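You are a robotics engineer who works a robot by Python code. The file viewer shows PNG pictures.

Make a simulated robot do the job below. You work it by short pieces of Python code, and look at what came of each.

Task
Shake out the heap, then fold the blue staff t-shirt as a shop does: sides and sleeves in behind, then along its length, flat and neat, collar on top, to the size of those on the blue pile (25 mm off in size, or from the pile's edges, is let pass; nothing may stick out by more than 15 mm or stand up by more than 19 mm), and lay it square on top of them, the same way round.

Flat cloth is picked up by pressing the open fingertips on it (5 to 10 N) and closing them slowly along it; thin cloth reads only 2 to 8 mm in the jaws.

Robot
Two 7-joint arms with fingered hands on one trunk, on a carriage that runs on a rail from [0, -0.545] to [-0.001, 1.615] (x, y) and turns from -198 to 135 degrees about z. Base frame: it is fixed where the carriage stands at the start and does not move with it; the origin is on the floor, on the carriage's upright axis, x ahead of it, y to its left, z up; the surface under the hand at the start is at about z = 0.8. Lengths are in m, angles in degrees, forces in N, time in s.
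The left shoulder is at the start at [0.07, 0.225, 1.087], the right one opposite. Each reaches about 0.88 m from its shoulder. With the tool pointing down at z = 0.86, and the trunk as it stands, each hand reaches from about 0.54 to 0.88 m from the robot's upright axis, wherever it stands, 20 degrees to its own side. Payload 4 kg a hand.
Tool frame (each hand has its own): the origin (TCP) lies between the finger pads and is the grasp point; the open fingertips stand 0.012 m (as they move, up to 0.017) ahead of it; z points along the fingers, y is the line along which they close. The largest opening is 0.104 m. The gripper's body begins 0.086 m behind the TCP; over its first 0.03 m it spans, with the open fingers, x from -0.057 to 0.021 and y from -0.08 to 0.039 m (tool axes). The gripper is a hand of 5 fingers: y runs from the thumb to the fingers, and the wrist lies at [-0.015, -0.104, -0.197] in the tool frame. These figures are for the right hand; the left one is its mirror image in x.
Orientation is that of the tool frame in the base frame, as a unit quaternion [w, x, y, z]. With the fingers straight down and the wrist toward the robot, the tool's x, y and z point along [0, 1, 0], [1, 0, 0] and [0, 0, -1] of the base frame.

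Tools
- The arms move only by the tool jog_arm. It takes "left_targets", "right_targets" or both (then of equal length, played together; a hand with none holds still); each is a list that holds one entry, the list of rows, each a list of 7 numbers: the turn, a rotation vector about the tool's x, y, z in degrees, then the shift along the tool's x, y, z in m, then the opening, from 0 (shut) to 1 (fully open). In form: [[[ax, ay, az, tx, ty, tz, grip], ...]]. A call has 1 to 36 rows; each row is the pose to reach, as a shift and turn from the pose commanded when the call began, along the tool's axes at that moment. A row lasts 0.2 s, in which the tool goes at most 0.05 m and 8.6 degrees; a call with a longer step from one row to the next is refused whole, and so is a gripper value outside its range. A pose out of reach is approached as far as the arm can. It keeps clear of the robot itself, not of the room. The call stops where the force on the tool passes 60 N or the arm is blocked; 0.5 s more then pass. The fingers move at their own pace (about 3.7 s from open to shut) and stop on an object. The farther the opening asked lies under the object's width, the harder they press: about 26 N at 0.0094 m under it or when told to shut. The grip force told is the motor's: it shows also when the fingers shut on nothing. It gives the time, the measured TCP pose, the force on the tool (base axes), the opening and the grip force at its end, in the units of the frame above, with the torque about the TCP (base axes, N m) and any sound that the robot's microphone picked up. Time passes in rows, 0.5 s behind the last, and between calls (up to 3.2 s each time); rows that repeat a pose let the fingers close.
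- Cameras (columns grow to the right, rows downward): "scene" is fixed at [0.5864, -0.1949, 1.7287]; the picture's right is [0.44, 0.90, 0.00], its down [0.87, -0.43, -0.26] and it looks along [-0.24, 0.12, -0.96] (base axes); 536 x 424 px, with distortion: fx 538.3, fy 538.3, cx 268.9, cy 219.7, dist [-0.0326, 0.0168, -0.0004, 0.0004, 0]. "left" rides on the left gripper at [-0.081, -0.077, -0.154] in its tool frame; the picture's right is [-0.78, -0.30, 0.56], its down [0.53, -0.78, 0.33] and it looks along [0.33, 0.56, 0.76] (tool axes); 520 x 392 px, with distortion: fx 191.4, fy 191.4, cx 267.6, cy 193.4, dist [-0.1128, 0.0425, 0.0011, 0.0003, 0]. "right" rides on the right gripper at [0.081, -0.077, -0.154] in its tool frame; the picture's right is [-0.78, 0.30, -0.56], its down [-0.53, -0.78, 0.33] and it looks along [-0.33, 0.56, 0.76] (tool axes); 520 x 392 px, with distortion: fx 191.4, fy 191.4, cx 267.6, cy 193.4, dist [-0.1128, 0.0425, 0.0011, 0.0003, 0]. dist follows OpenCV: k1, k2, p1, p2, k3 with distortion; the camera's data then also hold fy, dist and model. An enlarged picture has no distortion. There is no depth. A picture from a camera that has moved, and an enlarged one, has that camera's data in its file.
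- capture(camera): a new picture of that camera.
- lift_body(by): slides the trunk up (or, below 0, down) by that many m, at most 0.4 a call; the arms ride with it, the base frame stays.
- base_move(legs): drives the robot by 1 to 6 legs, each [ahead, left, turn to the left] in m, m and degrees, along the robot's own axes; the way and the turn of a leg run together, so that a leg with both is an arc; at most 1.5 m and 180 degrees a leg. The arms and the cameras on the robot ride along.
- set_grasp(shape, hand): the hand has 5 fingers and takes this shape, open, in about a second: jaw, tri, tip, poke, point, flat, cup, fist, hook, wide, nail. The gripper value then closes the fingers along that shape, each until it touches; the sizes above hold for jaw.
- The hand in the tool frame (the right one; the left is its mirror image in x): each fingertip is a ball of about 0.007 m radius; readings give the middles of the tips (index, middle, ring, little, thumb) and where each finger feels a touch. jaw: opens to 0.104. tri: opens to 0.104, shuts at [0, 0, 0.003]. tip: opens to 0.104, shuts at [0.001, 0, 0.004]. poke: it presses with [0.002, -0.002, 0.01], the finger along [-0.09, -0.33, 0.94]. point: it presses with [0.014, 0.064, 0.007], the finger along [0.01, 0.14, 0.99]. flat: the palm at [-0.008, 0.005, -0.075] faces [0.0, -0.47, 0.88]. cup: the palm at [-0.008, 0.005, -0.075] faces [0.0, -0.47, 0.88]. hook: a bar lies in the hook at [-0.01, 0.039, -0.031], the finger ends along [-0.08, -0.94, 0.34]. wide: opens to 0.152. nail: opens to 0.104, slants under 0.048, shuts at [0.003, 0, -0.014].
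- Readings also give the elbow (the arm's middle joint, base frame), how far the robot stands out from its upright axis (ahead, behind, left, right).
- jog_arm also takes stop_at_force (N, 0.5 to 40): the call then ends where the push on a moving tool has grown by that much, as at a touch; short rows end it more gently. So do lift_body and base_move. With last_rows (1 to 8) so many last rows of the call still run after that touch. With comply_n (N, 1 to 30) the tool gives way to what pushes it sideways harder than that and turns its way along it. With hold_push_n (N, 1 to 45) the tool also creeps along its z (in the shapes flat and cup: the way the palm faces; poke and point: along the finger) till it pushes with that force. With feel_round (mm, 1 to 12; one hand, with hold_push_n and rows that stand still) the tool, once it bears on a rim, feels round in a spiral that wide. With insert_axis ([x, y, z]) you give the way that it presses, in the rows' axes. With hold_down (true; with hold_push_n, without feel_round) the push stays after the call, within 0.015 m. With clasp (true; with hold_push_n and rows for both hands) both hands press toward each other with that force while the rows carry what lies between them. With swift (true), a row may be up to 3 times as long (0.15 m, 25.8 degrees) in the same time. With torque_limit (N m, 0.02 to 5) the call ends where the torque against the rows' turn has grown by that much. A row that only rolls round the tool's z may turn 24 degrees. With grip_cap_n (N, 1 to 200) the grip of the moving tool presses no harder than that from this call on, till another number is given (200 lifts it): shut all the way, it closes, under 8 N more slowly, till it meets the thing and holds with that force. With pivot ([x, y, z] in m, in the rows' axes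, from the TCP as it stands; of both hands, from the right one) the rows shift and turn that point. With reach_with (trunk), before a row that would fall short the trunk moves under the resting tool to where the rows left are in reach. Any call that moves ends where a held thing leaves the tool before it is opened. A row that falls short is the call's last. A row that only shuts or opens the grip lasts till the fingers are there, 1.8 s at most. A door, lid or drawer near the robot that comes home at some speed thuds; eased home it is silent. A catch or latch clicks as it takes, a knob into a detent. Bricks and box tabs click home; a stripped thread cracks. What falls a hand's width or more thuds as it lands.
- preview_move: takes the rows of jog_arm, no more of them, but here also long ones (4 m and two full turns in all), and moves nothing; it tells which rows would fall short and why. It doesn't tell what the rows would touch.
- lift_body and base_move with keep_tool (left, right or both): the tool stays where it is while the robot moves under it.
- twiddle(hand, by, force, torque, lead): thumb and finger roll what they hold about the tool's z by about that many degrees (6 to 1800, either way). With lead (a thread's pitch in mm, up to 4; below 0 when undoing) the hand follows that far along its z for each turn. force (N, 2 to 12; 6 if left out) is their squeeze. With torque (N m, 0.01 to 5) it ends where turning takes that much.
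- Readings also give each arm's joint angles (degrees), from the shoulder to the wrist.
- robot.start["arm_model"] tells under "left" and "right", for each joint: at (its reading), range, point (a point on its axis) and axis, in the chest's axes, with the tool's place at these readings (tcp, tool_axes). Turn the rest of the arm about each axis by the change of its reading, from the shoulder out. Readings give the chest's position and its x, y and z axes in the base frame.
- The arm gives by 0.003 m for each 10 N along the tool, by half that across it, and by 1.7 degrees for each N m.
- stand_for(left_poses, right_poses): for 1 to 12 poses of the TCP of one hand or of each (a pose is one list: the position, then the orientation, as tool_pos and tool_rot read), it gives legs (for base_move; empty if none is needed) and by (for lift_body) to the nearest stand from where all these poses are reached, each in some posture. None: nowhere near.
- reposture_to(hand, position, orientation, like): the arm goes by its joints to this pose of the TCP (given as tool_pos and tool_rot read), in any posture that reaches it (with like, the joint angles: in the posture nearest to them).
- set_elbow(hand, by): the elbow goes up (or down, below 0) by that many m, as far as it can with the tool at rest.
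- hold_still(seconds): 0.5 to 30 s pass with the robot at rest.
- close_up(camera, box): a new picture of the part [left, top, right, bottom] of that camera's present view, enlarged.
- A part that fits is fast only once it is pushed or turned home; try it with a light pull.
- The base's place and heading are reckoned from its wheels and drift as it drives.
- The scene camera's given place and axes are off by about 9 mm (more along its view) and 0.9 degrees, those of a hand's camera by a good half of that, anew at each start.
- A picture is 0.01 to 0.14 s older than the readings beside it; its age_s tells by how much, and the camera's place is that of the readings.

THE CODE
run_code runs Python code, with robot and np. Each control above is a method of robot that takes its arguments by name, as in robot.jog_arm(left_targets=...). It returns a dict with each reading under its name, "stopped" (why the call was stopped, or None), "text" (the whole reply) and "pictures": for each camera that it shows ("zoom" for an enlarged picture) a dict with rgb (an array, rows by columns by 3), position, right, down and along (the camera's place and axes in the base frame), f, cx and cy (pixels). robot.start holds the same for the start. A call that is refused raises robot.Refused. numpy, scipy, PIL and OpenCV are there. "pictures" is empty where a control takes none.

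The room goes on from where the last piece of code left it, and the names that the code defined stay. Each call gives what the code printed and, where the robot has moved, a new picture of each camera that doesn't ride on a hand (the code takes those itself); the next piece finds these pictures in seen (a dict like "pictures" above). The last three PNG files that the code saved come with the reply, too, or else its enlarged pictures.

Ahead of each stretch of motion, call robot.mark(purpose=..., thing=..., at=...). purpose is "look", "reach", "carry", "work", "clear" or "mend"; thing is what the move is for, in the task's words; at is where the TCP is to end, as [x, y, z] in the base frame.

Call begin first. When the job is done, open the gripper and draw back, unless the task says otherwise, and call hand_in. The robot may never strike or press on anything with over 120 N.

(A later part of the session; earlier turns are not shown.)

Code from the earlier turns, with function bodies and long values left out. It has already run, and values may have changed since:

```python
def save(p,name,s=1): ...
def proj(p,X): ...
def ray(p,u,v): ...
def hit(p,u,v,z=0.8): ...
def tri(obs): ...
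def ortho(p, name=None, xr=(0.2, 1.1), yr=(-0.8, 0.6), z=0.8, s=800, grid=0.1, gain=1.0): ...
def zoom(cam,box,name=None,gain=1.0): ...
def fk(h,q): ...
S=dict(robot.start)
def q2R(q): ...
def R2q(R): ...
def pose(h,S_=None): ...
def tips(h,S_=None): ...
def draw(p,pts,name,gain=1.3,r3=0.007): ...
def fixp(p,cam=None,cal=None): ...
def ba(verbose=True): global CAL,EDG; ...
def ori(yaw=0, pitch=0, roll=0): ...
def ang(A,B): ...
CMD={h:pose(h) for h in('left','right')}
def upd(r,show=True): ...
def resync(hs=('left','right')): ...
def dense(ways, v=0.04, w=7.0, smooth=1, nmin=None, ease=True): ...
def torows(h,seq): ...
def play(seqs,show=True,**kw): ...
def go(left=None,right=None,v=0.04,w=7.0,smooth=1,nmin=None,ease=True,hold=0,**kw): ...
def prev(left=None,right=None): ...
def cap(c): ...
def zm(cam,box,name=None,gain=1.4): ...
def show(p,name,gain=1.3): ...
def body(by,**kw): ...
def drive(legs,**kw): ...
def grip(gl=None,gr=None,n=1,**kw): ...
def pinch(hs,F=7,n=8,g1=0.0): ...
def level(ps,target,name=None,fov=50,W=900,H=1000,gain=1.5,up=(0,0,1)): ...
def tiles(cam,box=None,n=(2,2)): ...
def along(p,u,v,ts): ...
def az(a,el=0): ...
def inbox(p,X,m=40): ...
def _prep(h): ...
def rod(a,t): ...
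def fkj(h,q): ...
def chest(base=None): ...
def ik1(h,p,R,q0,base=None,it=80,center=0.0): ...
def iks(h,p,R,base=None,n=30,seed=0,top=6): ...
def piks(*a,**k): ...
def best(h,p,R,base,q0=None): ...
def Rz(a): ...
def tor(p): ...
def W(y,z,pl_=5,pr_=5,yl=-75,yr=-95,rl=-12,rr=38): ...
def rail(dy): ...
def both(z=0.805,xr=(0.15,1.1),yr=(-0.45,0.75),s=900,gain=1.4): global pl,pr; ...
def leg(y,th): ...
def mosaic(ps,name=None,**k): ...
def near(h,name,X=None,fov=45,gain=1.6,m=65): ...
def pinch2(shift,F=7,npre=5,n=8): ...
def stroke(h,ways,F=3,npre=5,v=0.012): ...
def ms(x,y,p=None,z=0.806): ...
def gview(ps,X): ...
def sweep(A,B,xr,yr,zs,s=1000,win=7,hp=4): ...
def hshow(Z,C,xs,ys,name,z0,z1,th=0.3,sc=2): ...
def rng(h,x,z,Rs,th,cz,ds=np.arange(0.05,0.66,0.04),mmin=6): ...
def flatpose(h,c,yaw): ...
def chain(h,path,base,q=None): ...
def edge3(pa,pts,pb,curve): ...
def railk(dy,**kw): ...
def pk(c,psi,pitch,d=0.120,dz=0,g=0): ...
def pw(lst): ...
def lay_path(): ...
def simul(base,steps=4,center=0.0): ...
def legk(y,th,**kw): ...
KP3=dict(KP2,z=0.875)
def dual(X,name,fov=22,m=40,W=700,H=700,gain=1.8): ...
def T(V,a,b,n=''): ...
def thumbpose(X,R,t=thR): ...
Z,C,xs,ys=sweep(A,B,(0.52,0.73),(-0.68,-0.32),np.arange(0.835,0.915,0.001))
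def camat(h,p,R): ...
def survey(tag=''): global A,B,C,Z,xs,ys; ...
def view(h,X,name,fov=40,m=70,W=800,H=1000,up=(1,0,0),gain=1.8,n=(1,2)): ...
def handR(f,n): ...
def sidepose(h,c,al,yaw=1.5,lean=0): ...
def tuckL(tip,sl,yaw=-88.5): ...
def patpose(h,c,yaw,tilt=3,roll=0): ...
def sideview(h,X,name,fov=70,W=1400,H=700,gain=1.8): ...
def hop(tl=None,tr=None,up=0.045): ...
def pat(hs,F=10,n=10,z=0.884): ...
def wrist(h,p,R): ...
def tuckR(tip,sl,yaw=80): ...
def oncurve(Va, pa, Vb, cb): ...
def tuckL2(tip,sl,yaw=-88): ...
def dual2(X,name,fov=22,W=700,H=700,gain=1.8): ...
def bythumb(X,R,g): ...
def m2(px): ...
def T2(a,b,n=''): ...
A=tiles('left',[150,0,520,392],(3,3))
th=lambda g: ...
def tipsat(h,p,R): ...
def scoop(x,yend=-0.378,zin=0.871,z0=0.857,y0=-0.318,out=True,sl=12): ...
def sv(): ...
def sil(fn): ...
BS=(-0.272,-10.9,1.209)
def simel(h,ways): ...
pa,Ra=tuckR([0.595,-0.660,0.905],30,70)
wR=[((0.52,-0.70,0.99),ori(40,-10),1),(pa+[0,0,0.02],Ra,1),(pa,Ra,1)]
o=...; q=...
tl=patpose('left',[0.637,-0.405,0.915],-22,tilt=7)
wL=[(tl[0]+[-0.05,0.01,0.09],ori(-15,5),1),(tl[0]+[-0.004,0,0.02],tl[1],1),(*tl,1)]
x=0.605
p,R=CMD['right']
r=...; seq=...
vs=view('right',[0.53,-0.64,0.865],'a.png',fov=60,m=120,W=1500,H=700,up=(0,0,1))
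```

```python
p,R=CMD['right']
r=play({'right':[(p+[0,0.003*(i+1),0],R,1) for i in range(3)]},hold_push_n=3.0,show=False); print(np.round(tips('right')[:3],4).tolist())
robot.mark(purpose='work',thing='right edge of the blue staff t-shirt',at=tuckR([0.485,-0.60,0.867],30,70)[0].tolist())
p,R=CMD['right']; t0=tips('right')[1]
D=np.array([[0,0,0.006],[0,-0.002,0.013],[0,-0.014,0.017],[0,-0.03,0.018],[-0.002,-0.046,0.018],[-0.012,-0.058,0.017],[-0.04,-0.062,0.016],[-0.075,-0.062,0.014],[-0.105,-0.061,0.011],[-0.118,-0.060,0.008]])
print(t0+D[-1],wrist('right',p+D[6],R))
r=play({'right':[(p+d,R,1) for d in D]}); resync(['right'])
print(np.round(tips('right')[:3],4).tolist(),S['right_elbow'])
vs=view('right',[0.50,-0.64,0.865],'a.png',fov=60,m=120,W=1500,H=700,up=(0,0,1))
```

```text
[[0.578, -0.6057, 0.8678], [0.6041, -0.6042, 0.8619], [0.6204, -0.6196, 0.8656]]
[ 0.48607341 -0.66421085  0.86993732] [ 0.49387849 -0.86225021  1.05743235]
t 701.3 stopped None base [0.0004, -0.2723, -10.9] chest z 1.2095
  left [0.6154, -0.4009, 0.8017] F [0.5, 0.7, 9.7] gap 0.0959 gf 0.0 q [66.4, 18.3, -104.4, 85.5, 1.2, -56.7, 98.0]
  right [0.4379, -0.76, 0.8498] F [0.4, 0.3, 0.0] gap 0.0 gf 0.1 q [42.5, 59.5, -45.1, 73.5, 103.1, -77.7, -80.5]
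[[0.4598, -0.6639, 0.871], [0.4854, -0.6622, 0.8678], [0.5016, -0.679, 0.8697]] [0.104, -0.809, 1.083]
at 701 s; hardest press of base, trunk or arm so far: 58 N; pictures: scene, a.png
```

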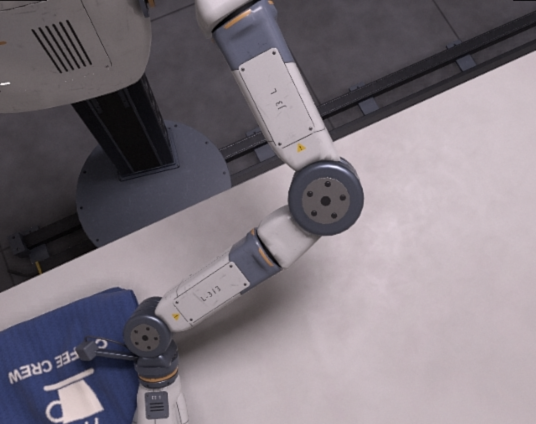

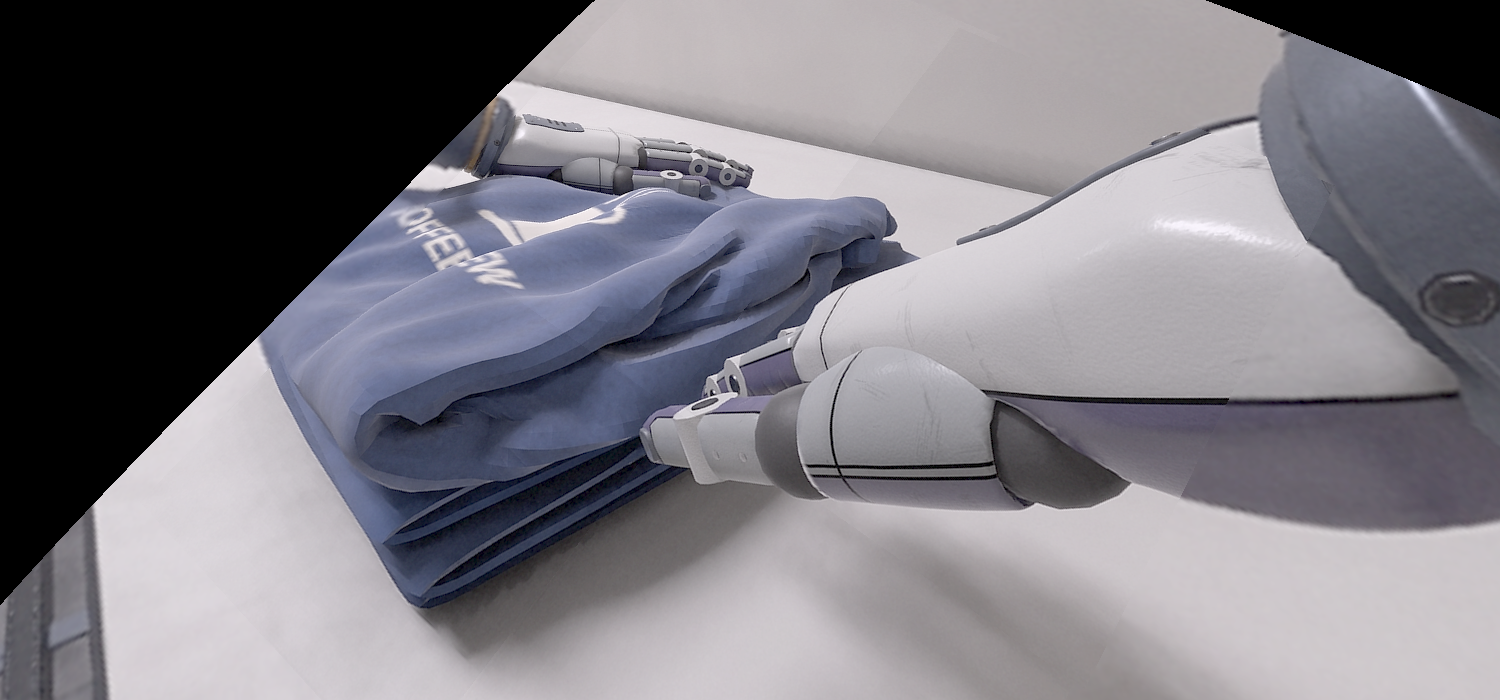

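```python
x=0.478
seq=[(*tuckR([xx,y,z],30,70),1) for xx,y,z in[(0.481,-0.663,0.860),(x,-0.662,0.854),(x,-0.654,0.859),(x,-0.646,0.866),(x,-0.638,0.870),(x,-0.629,0.869)]]
r=play({'right':seq}); print(np.round(tips('right')[:3],4).tolist(),S['right_elbow'])
p,R=CMD['right']
if not r['stopped'] and np.linalg.norm(S['right_force'])<5:
    seq=[(p+[0,0,-0.001],R,1)]*3+[(p+[0,0.028*(i+1)/8,-0.001],R,1) for i in range(8)]
    r=play({'right':seq},hold_push_n=3.0); print(np.round(tips('right')[:3],4).tolist())
vs=view('right',[0.48,-0.63,0.865],'a.png',fov=65,m=130,W=1500,H=700,up=(0,0,1))
```

```text
t 703.1 stopped None base [0.0004, -0.2723, -10.9] chest z 1.2095
  left [0.6148, -0.4012, 0.8019] F [1.1, 1.6, 10.7] gap 0.0959 gf 0.1 q [66.4, 18.2, -104.5, 85.5, 1.1, -57.0, 98.0]
  right [0.4318, -0.7263, 0.8528] F [0.3, -0.1, 0.2] gap 0.0 gf 0.1 q [40.2, 60.7, -44.9, 81.4, 102.1, -74.6, -74.6]
[[0.454, -0.6302, 0.874], [0.4779, -0.6298, 0.8681], [0.4956, -0.6455, 0.8727]] [0.094, -0.811, 1.082]
t 706.0 stopped None base [0.0004, -0.2723, -10.9] chest z 1.2095
  left [0.6154, -0.4013, 0.8025] F [1.0, 0.8, 10.7] gap 0.0 gf 0.1 q [66.4, 18.2, -104.4, 85.5, 0.9, -56.9, 98.1]
  right [0.4301, -0.7037, 0.8434] F [1.4, -1.2, 1.8] gap 0.0 gf 0.1 q [38.1, 60.3, -44.9, 84.5, 101.5, -71.6, -72.3]
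[[0.4527, -0.608, 0.866], [0.4794, -0.605, 0.8643], [0.4943, -0.6235, 0.8648]]
at 707 s; hardest press of base, trunk or arm so far: 58 N; pictures: scene, a.png
```

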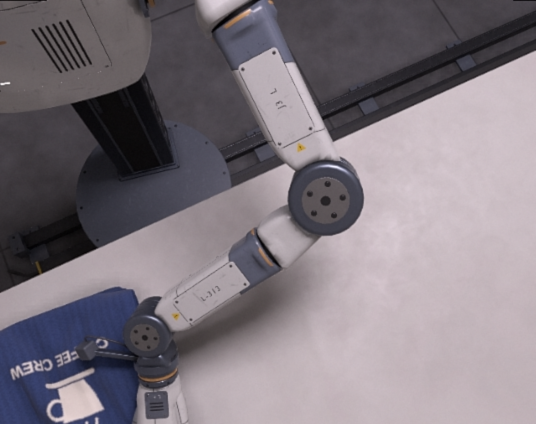

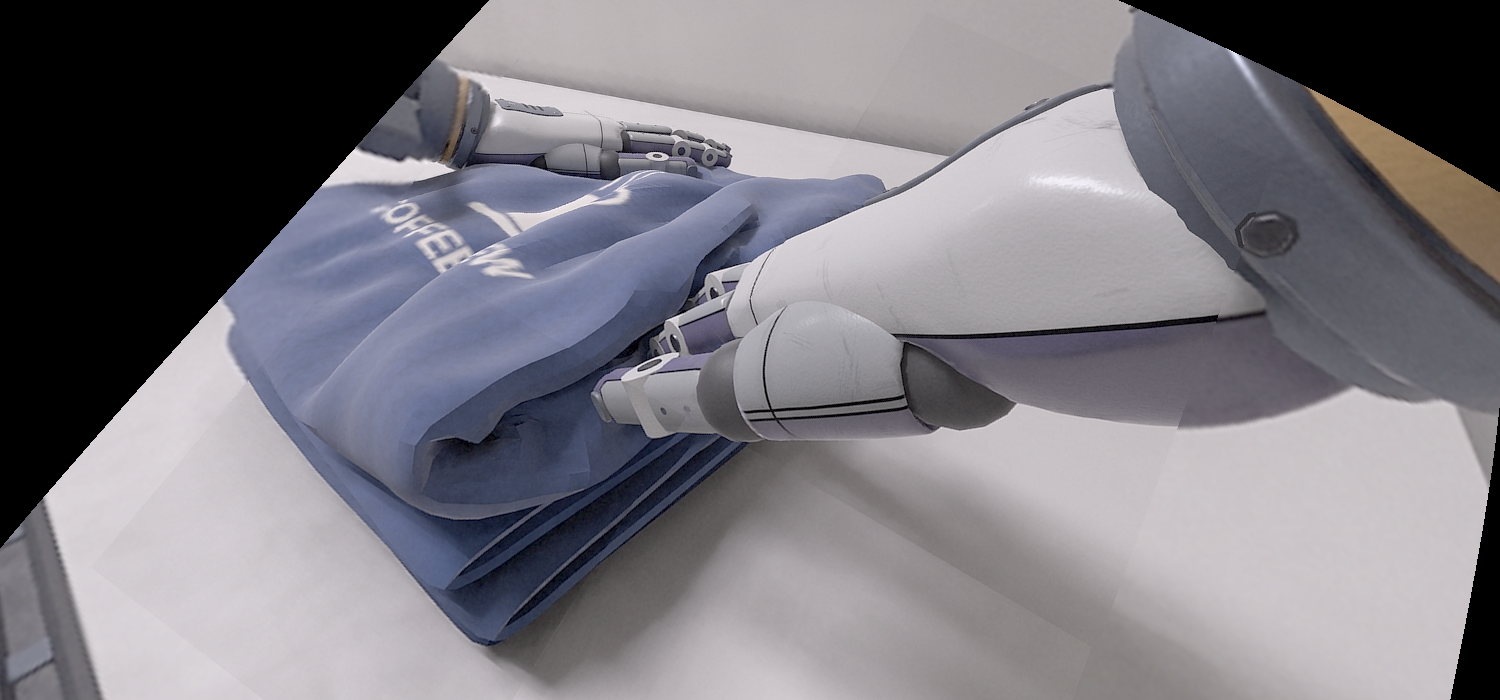

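```python
p,R=CMD['right']
r=play({'right':[(p+[0,0.003*(i+1),-0.001],R,1) for i in range(2)]},hold_push_n=3.5,show=False); print(np.round(tips('right')[:3],4).tolist())
p,R=CMD['right']
robot.mark(purpose='clear',thing='right edge of the blue staff t-shirt',at=[0.48,-0.67,1.03])
D=np.array([[0,0,0.006],[0,-0.002,0.013],[0,-0.014,0.017],[0,-0.03,0.019],[0,-0.045,0.023],[0.002,-0.054,0.036]])
seq=[(p+d,R,1) for d in D]
sv_=CMD['right']; CMD['right']=seq[-1][:2]
w2=[(seq[-1][0]+[0.01,0.005,0.05],ori(58,-6),1),((0.48,-0.69,1.03),ori(8,-16),1)]
e=dense({'right':w2},0.035,7,1,None,False)['right']; CMD['right']=sv_
q=np.array(S['right_joint angles'],float); o=[]
for pp,RR_,g in seq+e:
    q,er,mg,el=ik1('right',pp,RR_,q,BS,it=30); o.append((round(float(el[1]),3),round(float(wrist('right',pp,RR_)[1]),3),round(float(mg))))
print(o)
if min(min(a,b) for a,b,c in o)>-0.868:
    r=play({'right':seq+e+[e[-1]]}); resync(['right']); print(S['right_elbow'])
    B=tiles('right',[0,0,370,392],(3,3)); mosaic(B,'r.png',**KP3); print(B[0]['position'])
```

```text
[[0.4518, -0.6042, 0.8688], [0.4765, -0.6033, 0.8636], [0.4935, -0.6185, 0.8684]]
[(-0.815, -0.8, 44), (-0.816, -0.802, 43), (-0.817, -0.814, 42), (-0.818, -0.83, 40), (-0.819, -0.845, 39), (-0.82, -0.854, 37), (-0.824, -0.84, 38), (-0.826, -0.825, 38), (-0.827, -0.813, 38), (-0.828, -0.799, 38), (-0.827, -0.785, 38), (-0.826, -0.77, 36), (-0.824, -0.755, 34), (-0.822, -0.741, 31), (-0.818, -0.726, 28), (-0.814, -0.711, 24)]
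t 713.1 stopped None base [0.0004, -0.2723, -10.9] chest z 1.2095
  left [0.6155, -0.401, 0.8035] F [1.2, 0.5, 10.6] gap 0.0 gf 0.1 q [66.5, 18.3, -104.3, 85.7, 1.5, -56.8, 97.7]
  right [0.4825, -0.6847, 1.025] F [0.3, 0.1, 0.2] gap 0.0 gf 0.0 q [64.4, 55.3, -48.6, 98.0, 71.1, -92.3, 14.4]
[0.162, -0.805, 1.132]
[ 0.44653555 -0.61050634  1.18606467]
at 713 s; hardest press of base, trunk or arm so far: 58 N; pictures: scene, r.png
```

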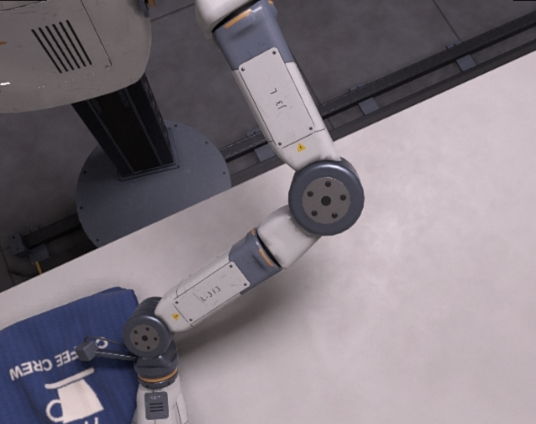

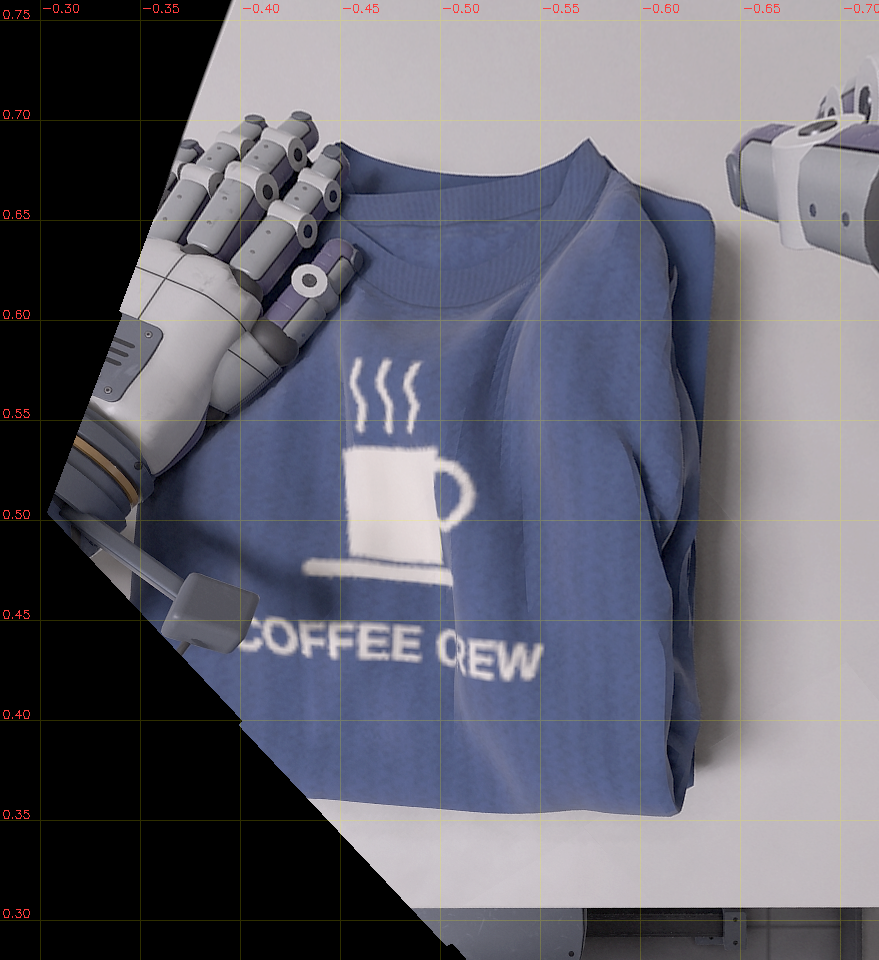

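```python
def smoothpat(h,d,F=10,z=0.882,n1=5,n2=6):
    p,R=CMD[h]; dz=max(0,tips(h)[:3,2].mean()-z); d=np.array(d,float)
    seq=[(p-[0,0,dz*(i+1)/3],R,1) for i in range(3)]+[(p-[0,0,dz]+d*(i+1)/n1,R,1) for i in range(n1)]
    r=play({h:seq},hold_push_n=3.5,show=False)
    p,R=CMD[h]; r=play({h:[(p,R,1)]*n2},hold_push_n=F); print(h,np.round(tips(h)[:,2],3),S[h+'_elbow']); return r
t=patpose('right',[0.595,-0.572,0.92],4,tilt=5)
robot.mark(purpose='work',thing='right side of the blue staff t-shirt',at=(t[0]+[0,-0.008,-0.04]).tolist())
r=go(right=[(t[0]+[-0.02,-0.02,0.05],ori(5,12),1),(*t,1)],v=0.035)
smoothpat('right',[0.003,-0.009,0])
t=patpose('right',[0.475,-0.566,0.922],2,tilt=5)
o,q=simel('right',[(CMD['right'][0]+[0,0,0.045],CMD['right'][1],1),(*t,1),(t[0]+[0,-0.008,-0.045],t[1],1)]); print(o,q.round(0))
```

```text
t 715.5 stopped None base [0.0004, -0.2723, -10.9] chest z 1.2083
  left [0.6156, -0.4008, 0.8029] F [1.3, 0.6, 9.6] gap 0.0 gf 0.1 q [66.6, 18.4, -104.3, 85.8, 1.4, -56.8, 97.6]
  right [0.5686, -0.568, 0.8534] F [0.0, -0.1, 0.1] gap 0.0 gf 0.0 q [30.3, 44.5, -48.7, 103.8, 12.7, -41.7, 45.8]
t 719.6 stopped None base [0.0004, -0.2723, -10.9] chest z 1.2083
  left [0.6146, -0.4012, 0.8018] F [0.1, 0.0, 10.0] gap 0.0 gf 0.0 q [66.4, 18.2, -104.3, 85.5, 1.3, -56.9, 97.7]
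  right [0.5701, -0.5758, 0.8054] F [0.5, 0.3, 6.8] gap 0.0 gf 0.1 q [26.7, 42.0, -48.3, 96.9, 8.6, -34.9, 46.0]
right [0.865 0.865 0.865 0.868 0.871] [0.112, -0.74, 0.98]
[(-0.749, -0.602, 44, 0.0), (-0.754, -0.602, 41, 0.0), (-0.759, -0.6, 38, 0.0), (-0.764, -0.597, 34, 0.0), (-0.768, -0.593, 31, 0.0), (-0.772, -0.59, 27, 0.0), (-0.776, -0.587, 24, 0.0), (-0.778, -0.584, 21, 0.0), (-0.778, -0.584, 20, 0.0), (-0.775, -0.587, 22, 0.0), (-0.77, -0.59, 25, 0.0)] [  6.  52. -41. 119.  -7. -41.  60.]
at 720 s; hardest press of base, trunk or arm so far: 58 N; pictures: scene
```

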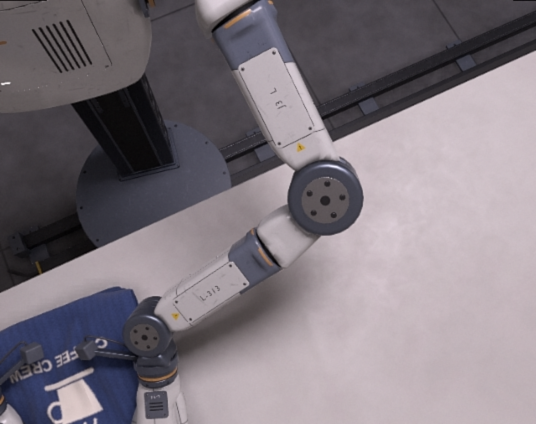

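```python
t=patpose('right',[0.465,-0.572,0.922],2,tilt=5)
robot.mark(purpose='work',thing='right side of the blue staff t-shirt',at=(t[0]+[0,-0.008,-0.04]).tolist())
hop(tr=t,up=0.05)
r=smoothpat('right',[0.0,-0.008,0],F=12,n2=8)
```

```text
t 722.1 stopped None base [0.0004, -0.2723, -10.9] chest z 1.2088
  left [0.6153, -0.4014, 0.8014] F [0.5, 0.6, 10.2] gap 0.0959 gf 0.1 q [66.3, 18.2, -104.2, 85.5, 1.2, -56.8, 97.7]
  right [0.4386, -0.5689, 0.8517] F [0.4, -0.2, 0.1] gap 0.0 gf 0.1 q [7.5, 57.3, -40.1, 125.9, -2.0, -44.9, 59.3]
t 726.5 stopped None base [0.0004, -0.2723, -10.9] chest z 1.2088
  left [0.6147, -0.4006, 0.8021] F [0.5, 1.4, 9.7] gap 0.0959 gf 0.1 q [66.4, 18.3, -104.2, 85.5, 1.4, -56.8, 97.6]
  right [0.4374, -0.5755, 0.81] F [0.0, -0.9, 8.9] gap 0.0 gf 0.2 q [2.5, 54.1, -38.8, 119.6, -9.2, -38.1, 61.4]
right [0.877 0.873 0.873 0.874 0.877] [-0.001, -0.771, 1.0]
at 727 s; hardest press of base, trunk or arm so far: 58 N; pictures: scene
```

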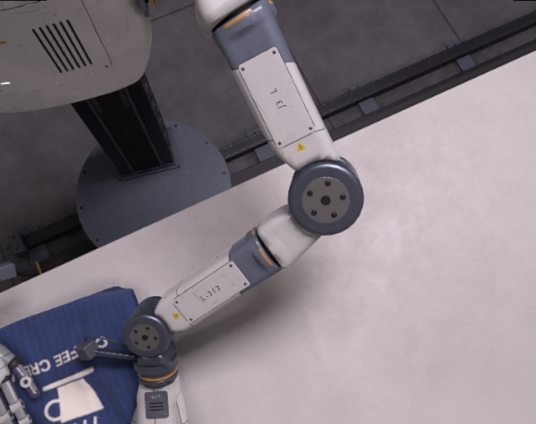

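```python
robot.mark(purpose='clear',thing='blue staff t-shirt',at=[0.46,-0.325,1.085])
pl,Rl=CMD['left']; pr,Rr=CMD['right']
wl=[(pl+[0,0,0.05],Rl,1),((0.55,-0.36,0.98),ori(-12,2),1),((0.46,-0.325,1.085),ori(-3,-22),1)]
wr=[(pr+[0,0,0.05],Rr,1),((0.47,-0.60,0.97),ori(2,0),1),((0.46,-0.645,1.085),ori(0,-22),1)]
o,q=simel('right',wr); print(min(a for a,b,c,d in o))
r=go(left=wl,right=wr,v=0.04,w=7.5)
resync(); print(S['right_elbow'])
sv()
def outline():
    ml,mr=sil('l.png'),sil('r.png'); oa,ob=A[0]['position'],B[0]['position']
    for x in np.arange(0.36,0.69,0.02):
        rrow=int((0.76-x)*2000); out=[]
        for side in(0,-1):
            ia=np.where(ml[rrow])[0]; ib=np.where(mr[rrow])[0]
            if len(ia)==0 or len(ib)==0: continue
            ya=-0.28-ia[side]/2000; yb=-0.28-ib[side]/2000
            sa=(ya-oa[1])/(0.875-oa[2]); sb=(yb-ob[1])/(0.875-ob[2]); dz=(yb-ya)/(sa-sb)
            out.append((round(ya,4),round(yb,4),round(ya+sa*dz,4),round(0.875+dz,3)))
        print(round(x,2),[tuple(map(float,o)) for o in out])
outline()
```

```text
-0.809
  off right [ 0.0051 -0.0021 -0.0073] 1.4
t 729.5 stopped None base [0.0004, -0.2723, -10.9] chest z 1.2095
  left [0.4621, -0.3259, 1.0795] F [0.1, 0.5, 0.9] gap 0.0 gf 0.1 q [95.7, 25.3, -80.5, 107.0, 84.0, -100.2, 88.4]
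  right [0.4651, -0.6471, 1.0777] F [0.2, 0.1, 0.1] gap 0.0 gf 0.1 q [71.7, 50.0, -48.2, 98.8, 74.2, -106.7, 28.3]
[0.196, -0.792, 1.15]
0.36 [(-0.4205, -0.4235, -0.4207, 0.868), (-0.629, -0.624, -0.6224, 0.886)]
0.38 [(-0.343, -0.344, -0.3426, 0.873), (-0.628, -0.626, -0.6253, 0.88)]
0.4 [(-0.3395, -0.3365, -0.3408, 0.882), (-0.629, -0.628, -0.6276, 0.877)]
0.42 [(-0.341, -0.337, -0.3426, 0.884), (-0.631, -0.627, -0.6256, 0.884)]
0.44 [(-0.343, -0.3415, -0.3436, 0.878), (-0.6305, -0.6265, -0.6252, 0.884)]
0.46 [(-0.3435, -0.3445, -0.3431, 0.873), (-0.633, -0.628, -0.6263, 0.886)]
0.48 [(-0.3435, -0.345, -0.3429, 0.872), (-0.6295, -0.627, -0.6261, 0.881)]
0.5 [(-0.3465, -0.346, -0.3467, 0.876), (-0.633, -0.633, -0.633, 0.875)]
0.52 [(-0.346, -0.3465, -0.3458, 0.874), (-0.6355, -0.635, -0.6348, 0.876)]
0.54 [(-0.346, -0.346, -0.346, 0.875), (-0.637, -0.6375, -0.6377, 0.874)]
0.56 [(-0.3465, -0.349, -0.3455, 0.869), (-0.635, -0.633, -0.6322, 0.88)]
0.58 [(-0.344, -0.349, -0.3419, 0.863), (-0.632, -0.631, -0.6306, 0.877)]
0.6 [(-0.3465, -0.3525, -0.3441, 0.861), (-0.6285, -0.6325, -0.6341, 0.865)]
0.62 [(-0.351, -0.3535, -0.3501, 0.869), (-0.6245, -0.6345, -0.6387, 0.85)]
0.64 [(-0.3585, -0.358, -0.3587, 0.876), (-0.6245, -0.635, -0.6395, 0.849)]
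0.66 [(-0.364, -0.364, -0.364, 0.875), (-0.614, -0.6285, -0.6342, 0.838)]
0.68 [(-0.3995, -0.4005, -0.3994, 0.873), (-0.5745, -0.5825, -0.583, 0.855)]
at 729 s; hardest press of base, trunk or arm so far: 58 N; pictures: scene, lr.png, s.png, h.png
```

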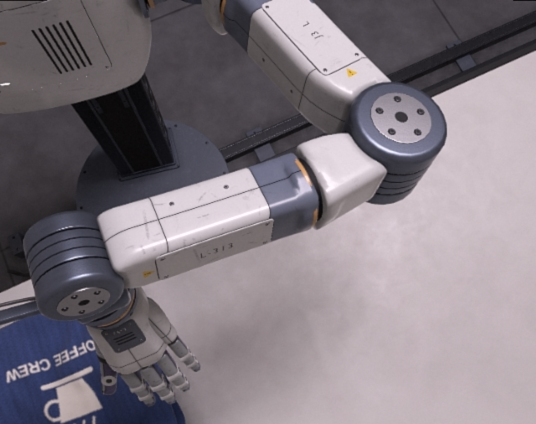

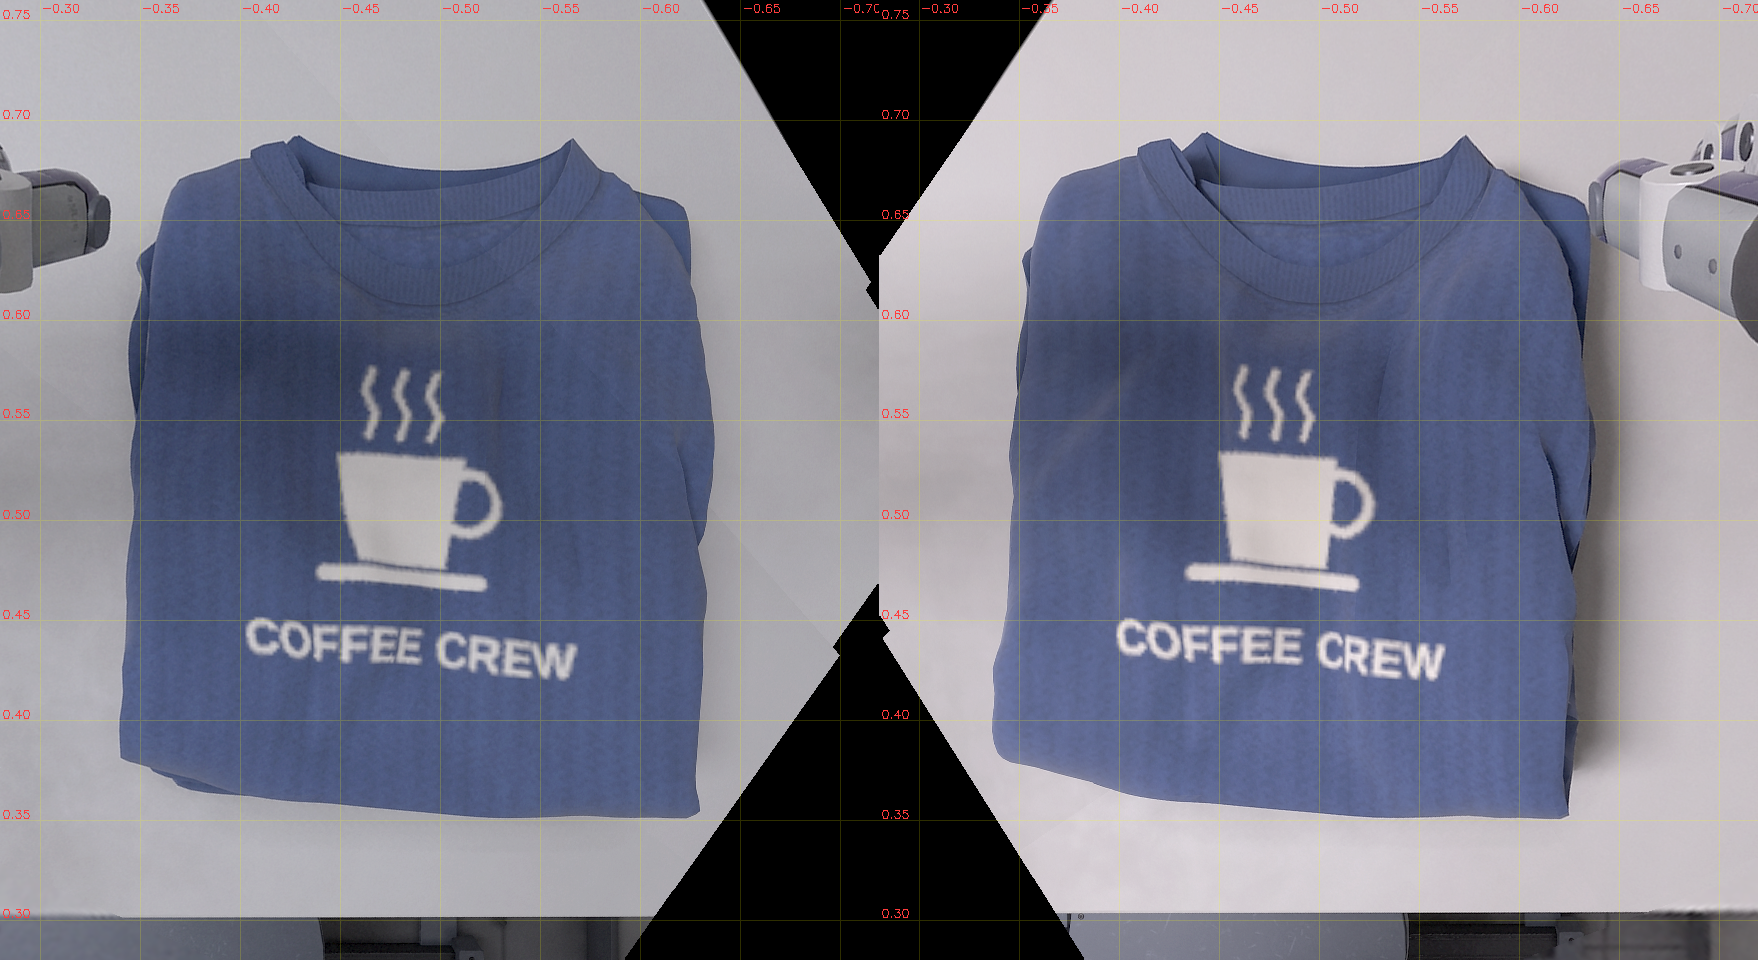

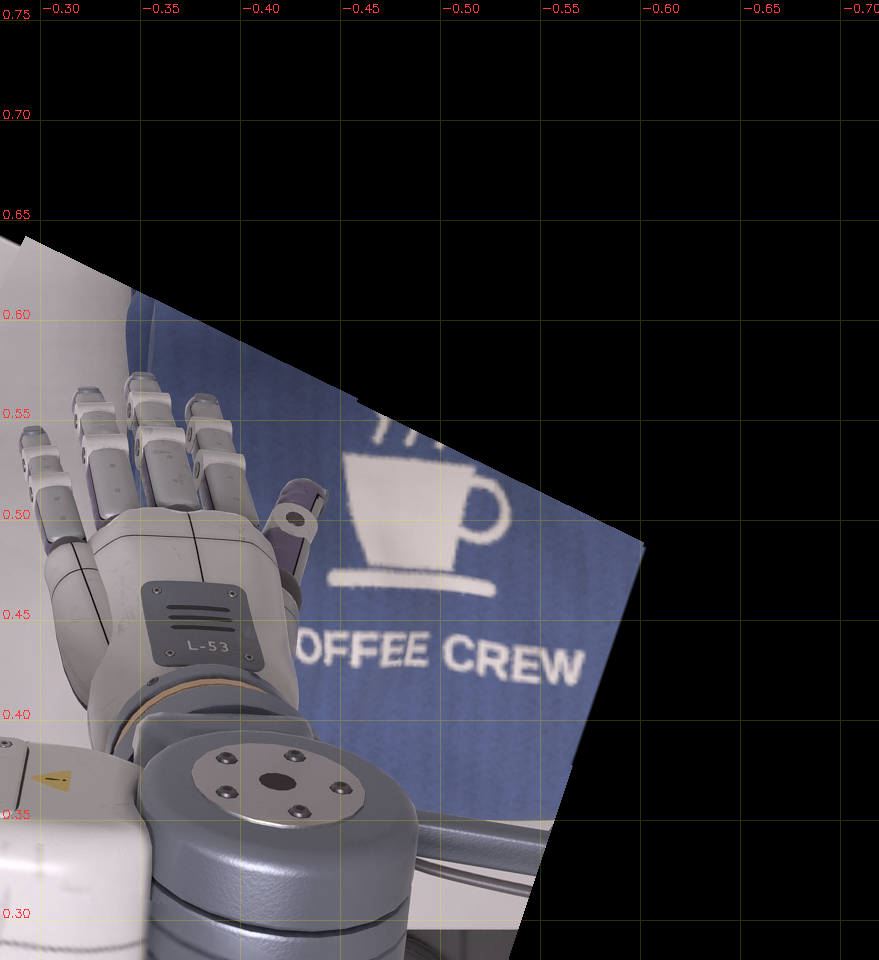

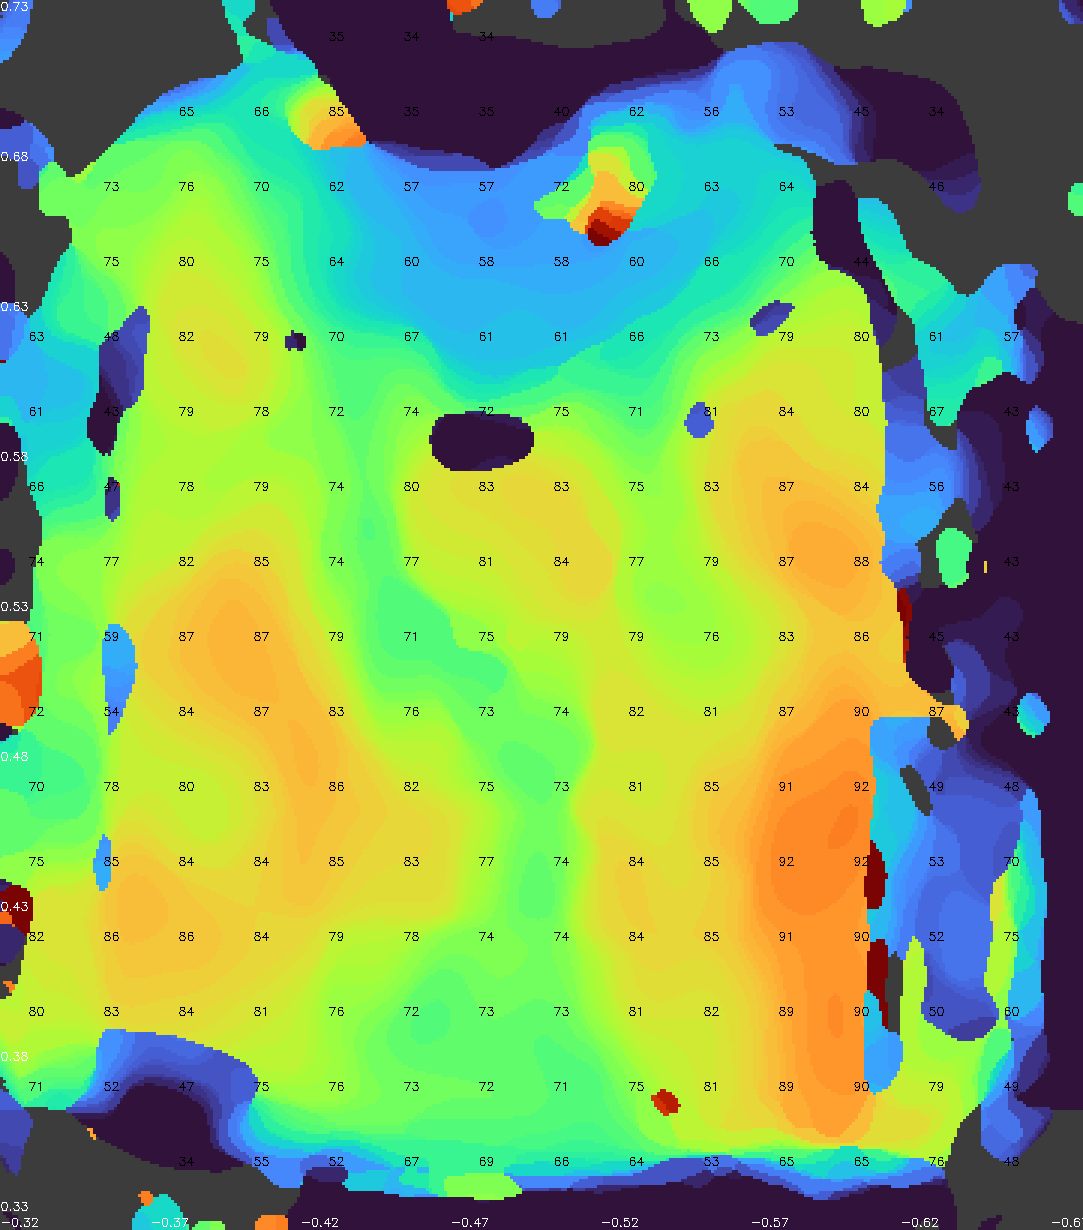

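```python
VL=dual([0.68,-0.42,0.868],'a.png',fov=14,m=32)
VR=dual([0.655,-0.595,0.868],'b.png',fov=16,m=36)
ok=(C>0.3) if C is not None else None
print(Z.shape,xs[:2],ys[:2],np.percentile(C,[10,50,90]))
X_,Y_=np.meshgrid(xs,ys,indexing='ij') if Z.shape==(len(xs),len(ys)) else np.meshgrid(xs,ys)
m=(X_>0.365)&(X_<0.665)&(Y_<-0.365)&(Y_>-0.605)
print(np.round((np.percentile(Z[m],[5,25,50,75,95,99])-0.801)*1000,1))
```

```text
(410, 361) [0.73  0.729] [-0.32  -0.321] [0.28950432 0.71707875 0.93240979]
[59. 73. 79. 84. 89. 92.]
at 729 s; hardest press of base, trunk or arm so far: 58 N; pictures: a.png, b.png
```

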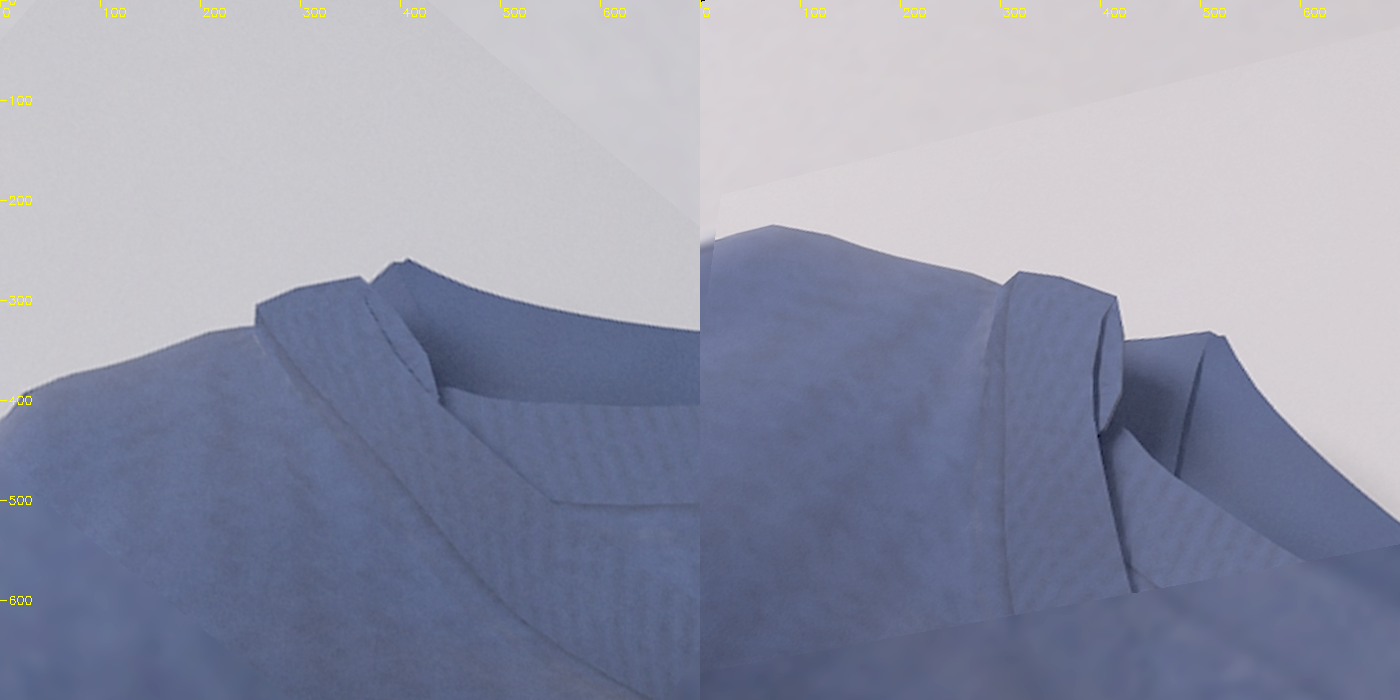

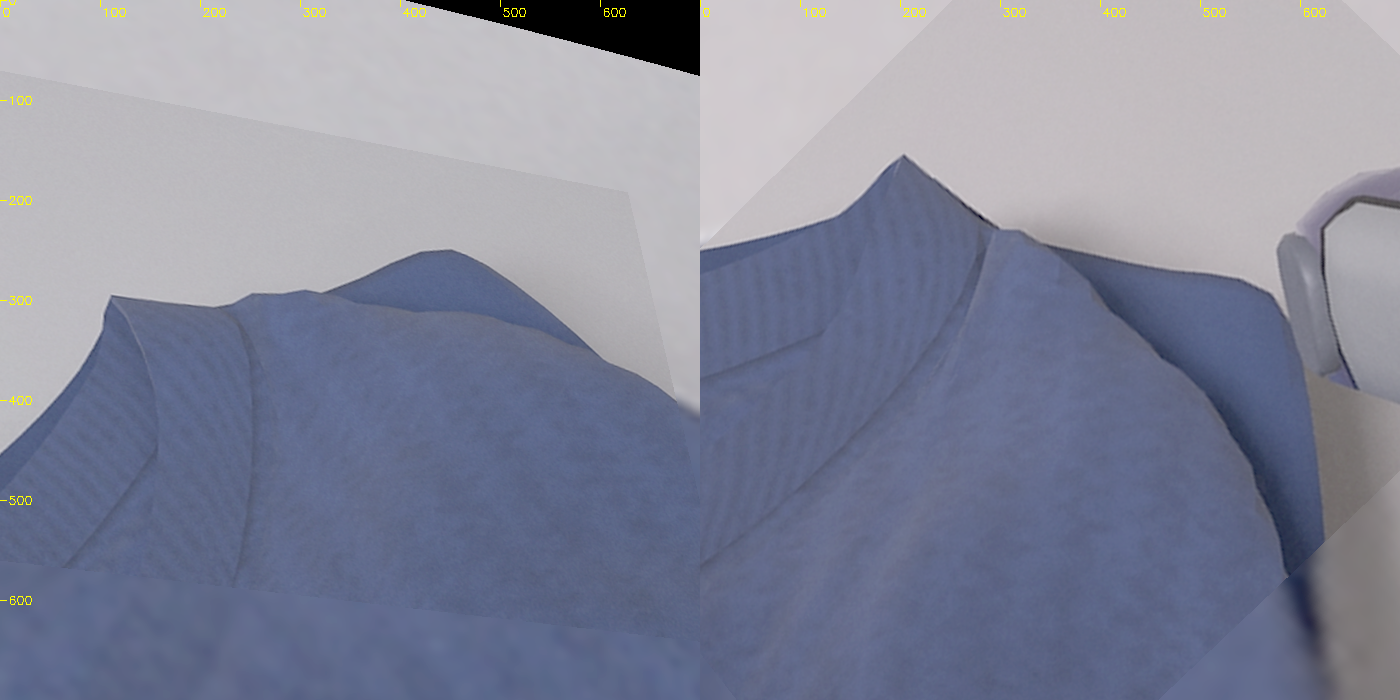

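```python
T(VL,(360,277),(415,296),'L tip'); T(VL,(256,305),(319,272),'L seam'); T(VL,(408,260),(512,333),'pile tip L'); T(VR,(112,296),(204,155),'R tip'); T(VL,(443,388),(424,428),'back band')
# pile's outline in the pile frame, and the shirt's
tL=np.array([0.7145,-0.4295]); tR=np.array([0.7095,-0.576]); ey=(tL-tR)/np.linalg.norm(tL-tR); ex=np.array([ey[1],-ey[0]]); c0=(tL+tR)/2
print('pile angle',np.degrees(np.arctan2(ex[1],ex[0])))
pts=[(0.38,-0.3426),(0.40,-0.3408),(0.48,-0.3429),(0.58,-0.3419),(0.40,-0.6276),(0.54,-0.6377),(0.351,-0.53),(0.353,-0.62),(0.36,-0.4207),(0.704,-0.574),(0.3565,-0.39),(0.64,-0.6395)]
for p_ in pts: print(p_,np.round([(np.array(p_)-c0)@ex,(np.array(p_)-c0)@ey],4))
```

```text
L tip [ 0.6952 -0.4222  0.8665] 0.6
L seam [ 0.6917 -0.4054  0.8645] 0.5
pile tip L [ 0.713  -0.4311  0.8433] 0.4
R tip [ 0.7025 -0.5738  0.8579] 0.7
back band [ 0.6792 -0.4348  0.8578] 0.6
pile angle -1.9547286116326785
(0.38, -0.3426) [-0.3373  0.1487]
(0.4, -0.3408) [-0.3173  0.1512]
(0.48, -0.3429) [-0.2373  0.1518]
(0.58, -0.3419) [-0.1374  0.1563]
(0.4, -0.6276) [-0.3076 -0.1354]
(0.54, -0.6377) [-0.1673 -0.1407]
(0.351, -0.53) [-0.3599 -0.0395]
(0.353, -0.62) [-0.3548 -0.1294]
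(0.36, -0.4207) [-0.3546  0.07  ]
(0.704, -0.574) [-0.0056 -0.0715]
(0.3565, -0.39) [-0.3591  0.1006]
(0.64, -0.6395) [-0.0673 -0.1391]
at 729 s; hardest press of base, trunk or arm so far: 58 N; pictures: none, as the robot has not moved
```

```python
VL=dual([0.605,-0.352,0.868],'a.png',fov=16,m=36)
VR=dual([0.51,-0.625,0.875],'b.png',fov=20,m=42)
```

```text
at 729 s; hardest press of base, trunk or arm so far: 58 N; pictures: a.png, b.png
```

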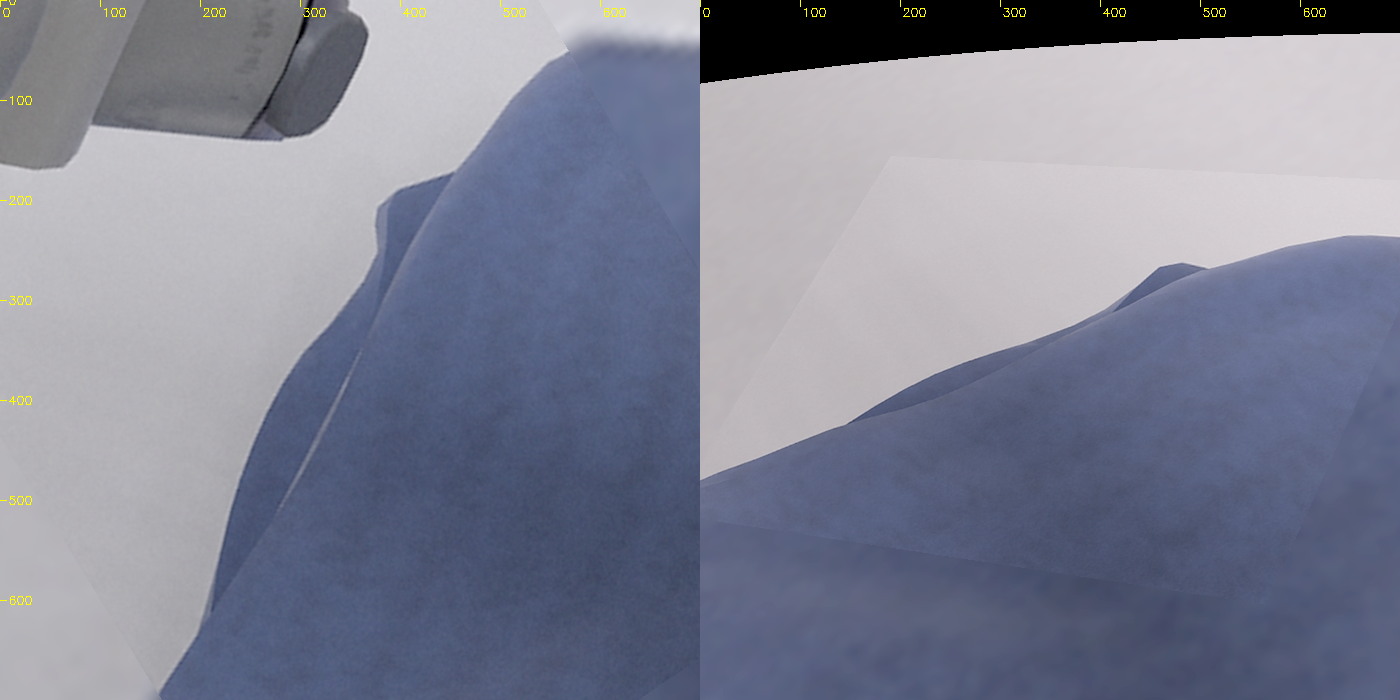

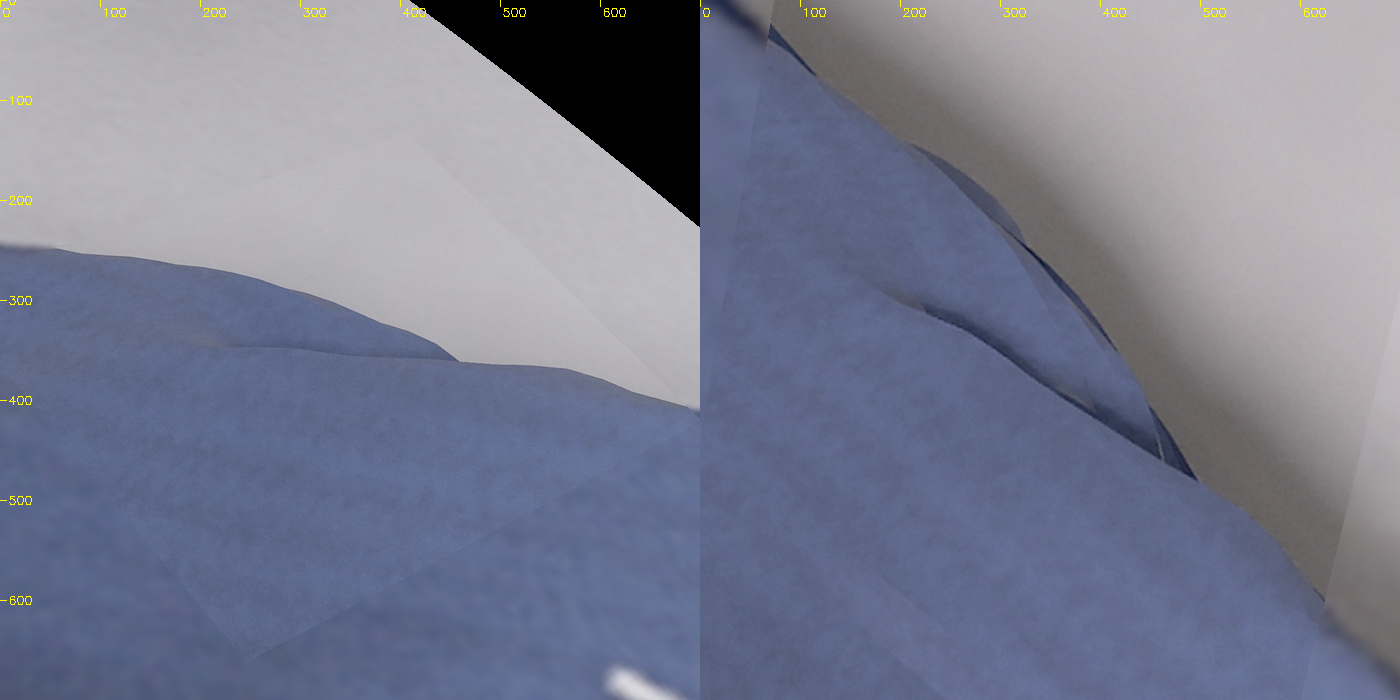

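```python
t=patpose('right',[0.435,-0.585,0.92],2,tilt=4)
pl,Rl=tuckL([0.597,-0.318,0.868],12)
wl=[(pl+[-0.04,0.0,0.15],ori(-50,2),1),(pl+[0,0.003,0.045],Rl,1),(pl,Rl,1)]
wr=[((0.44,-0.61,0.97),ori(2,3),1),(t[0]+[0,0,0.025],t[1],1),(*t,1)]
o,q=simel('right',wr+[(t[0]-[0,0,0.045],t[1],1)]); print(min(a for a,b,c,d in o),[c for a,b,c,d in o],max(d for a,b,c,d in o),q.round(0))
o,q=simel('left',wl); print([c for a,b,c,d in o],max(d for a,b,c,d in o),q.round(0))
prev(left=wl+[wl[-1]],right=wr+[(t[0]-[0,0,0.045],t[1],1)])
```

```text
-0.83 [13, 18, 23, 26, 22, 19, 16, 13, 11, 10, 10, 11, 13, 15, 18, 21] 0.0 [  7.  62. -50. 123. -20. -41.  78.]
[17, 20, 22, 25, 28, 27, 26, 26, 25, 25, 25, 26, 27, 28, 30, 33, 35, 38, 41, 45, 48, 50, 45, 43, 42, 42] 0.0 [ 55.  47. -75.  79. 122. -46. -75.]
every row is in reach
left fingertips at the last pose, as now bent (base frame): [[0.574, -0.307, 0.869], [0.597, -0.317, 0.867], [0.619, -0.307, 0.869], [0.64, -0.283, 0.875], [0.543, -0.263, 0.88]]
right fingertips at the last pose, as now bent (base frame): [[0.488, -0.564, 0.871], [0.5, -0.586, 0.87], [0.491, -0.609, 0.871], [0.466, -0.632, 0.872], [0.442, -0.536, 0.875]]
at 729 s; hardest press of base, trunk or arm so far: 58 N; pictures: scene
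```

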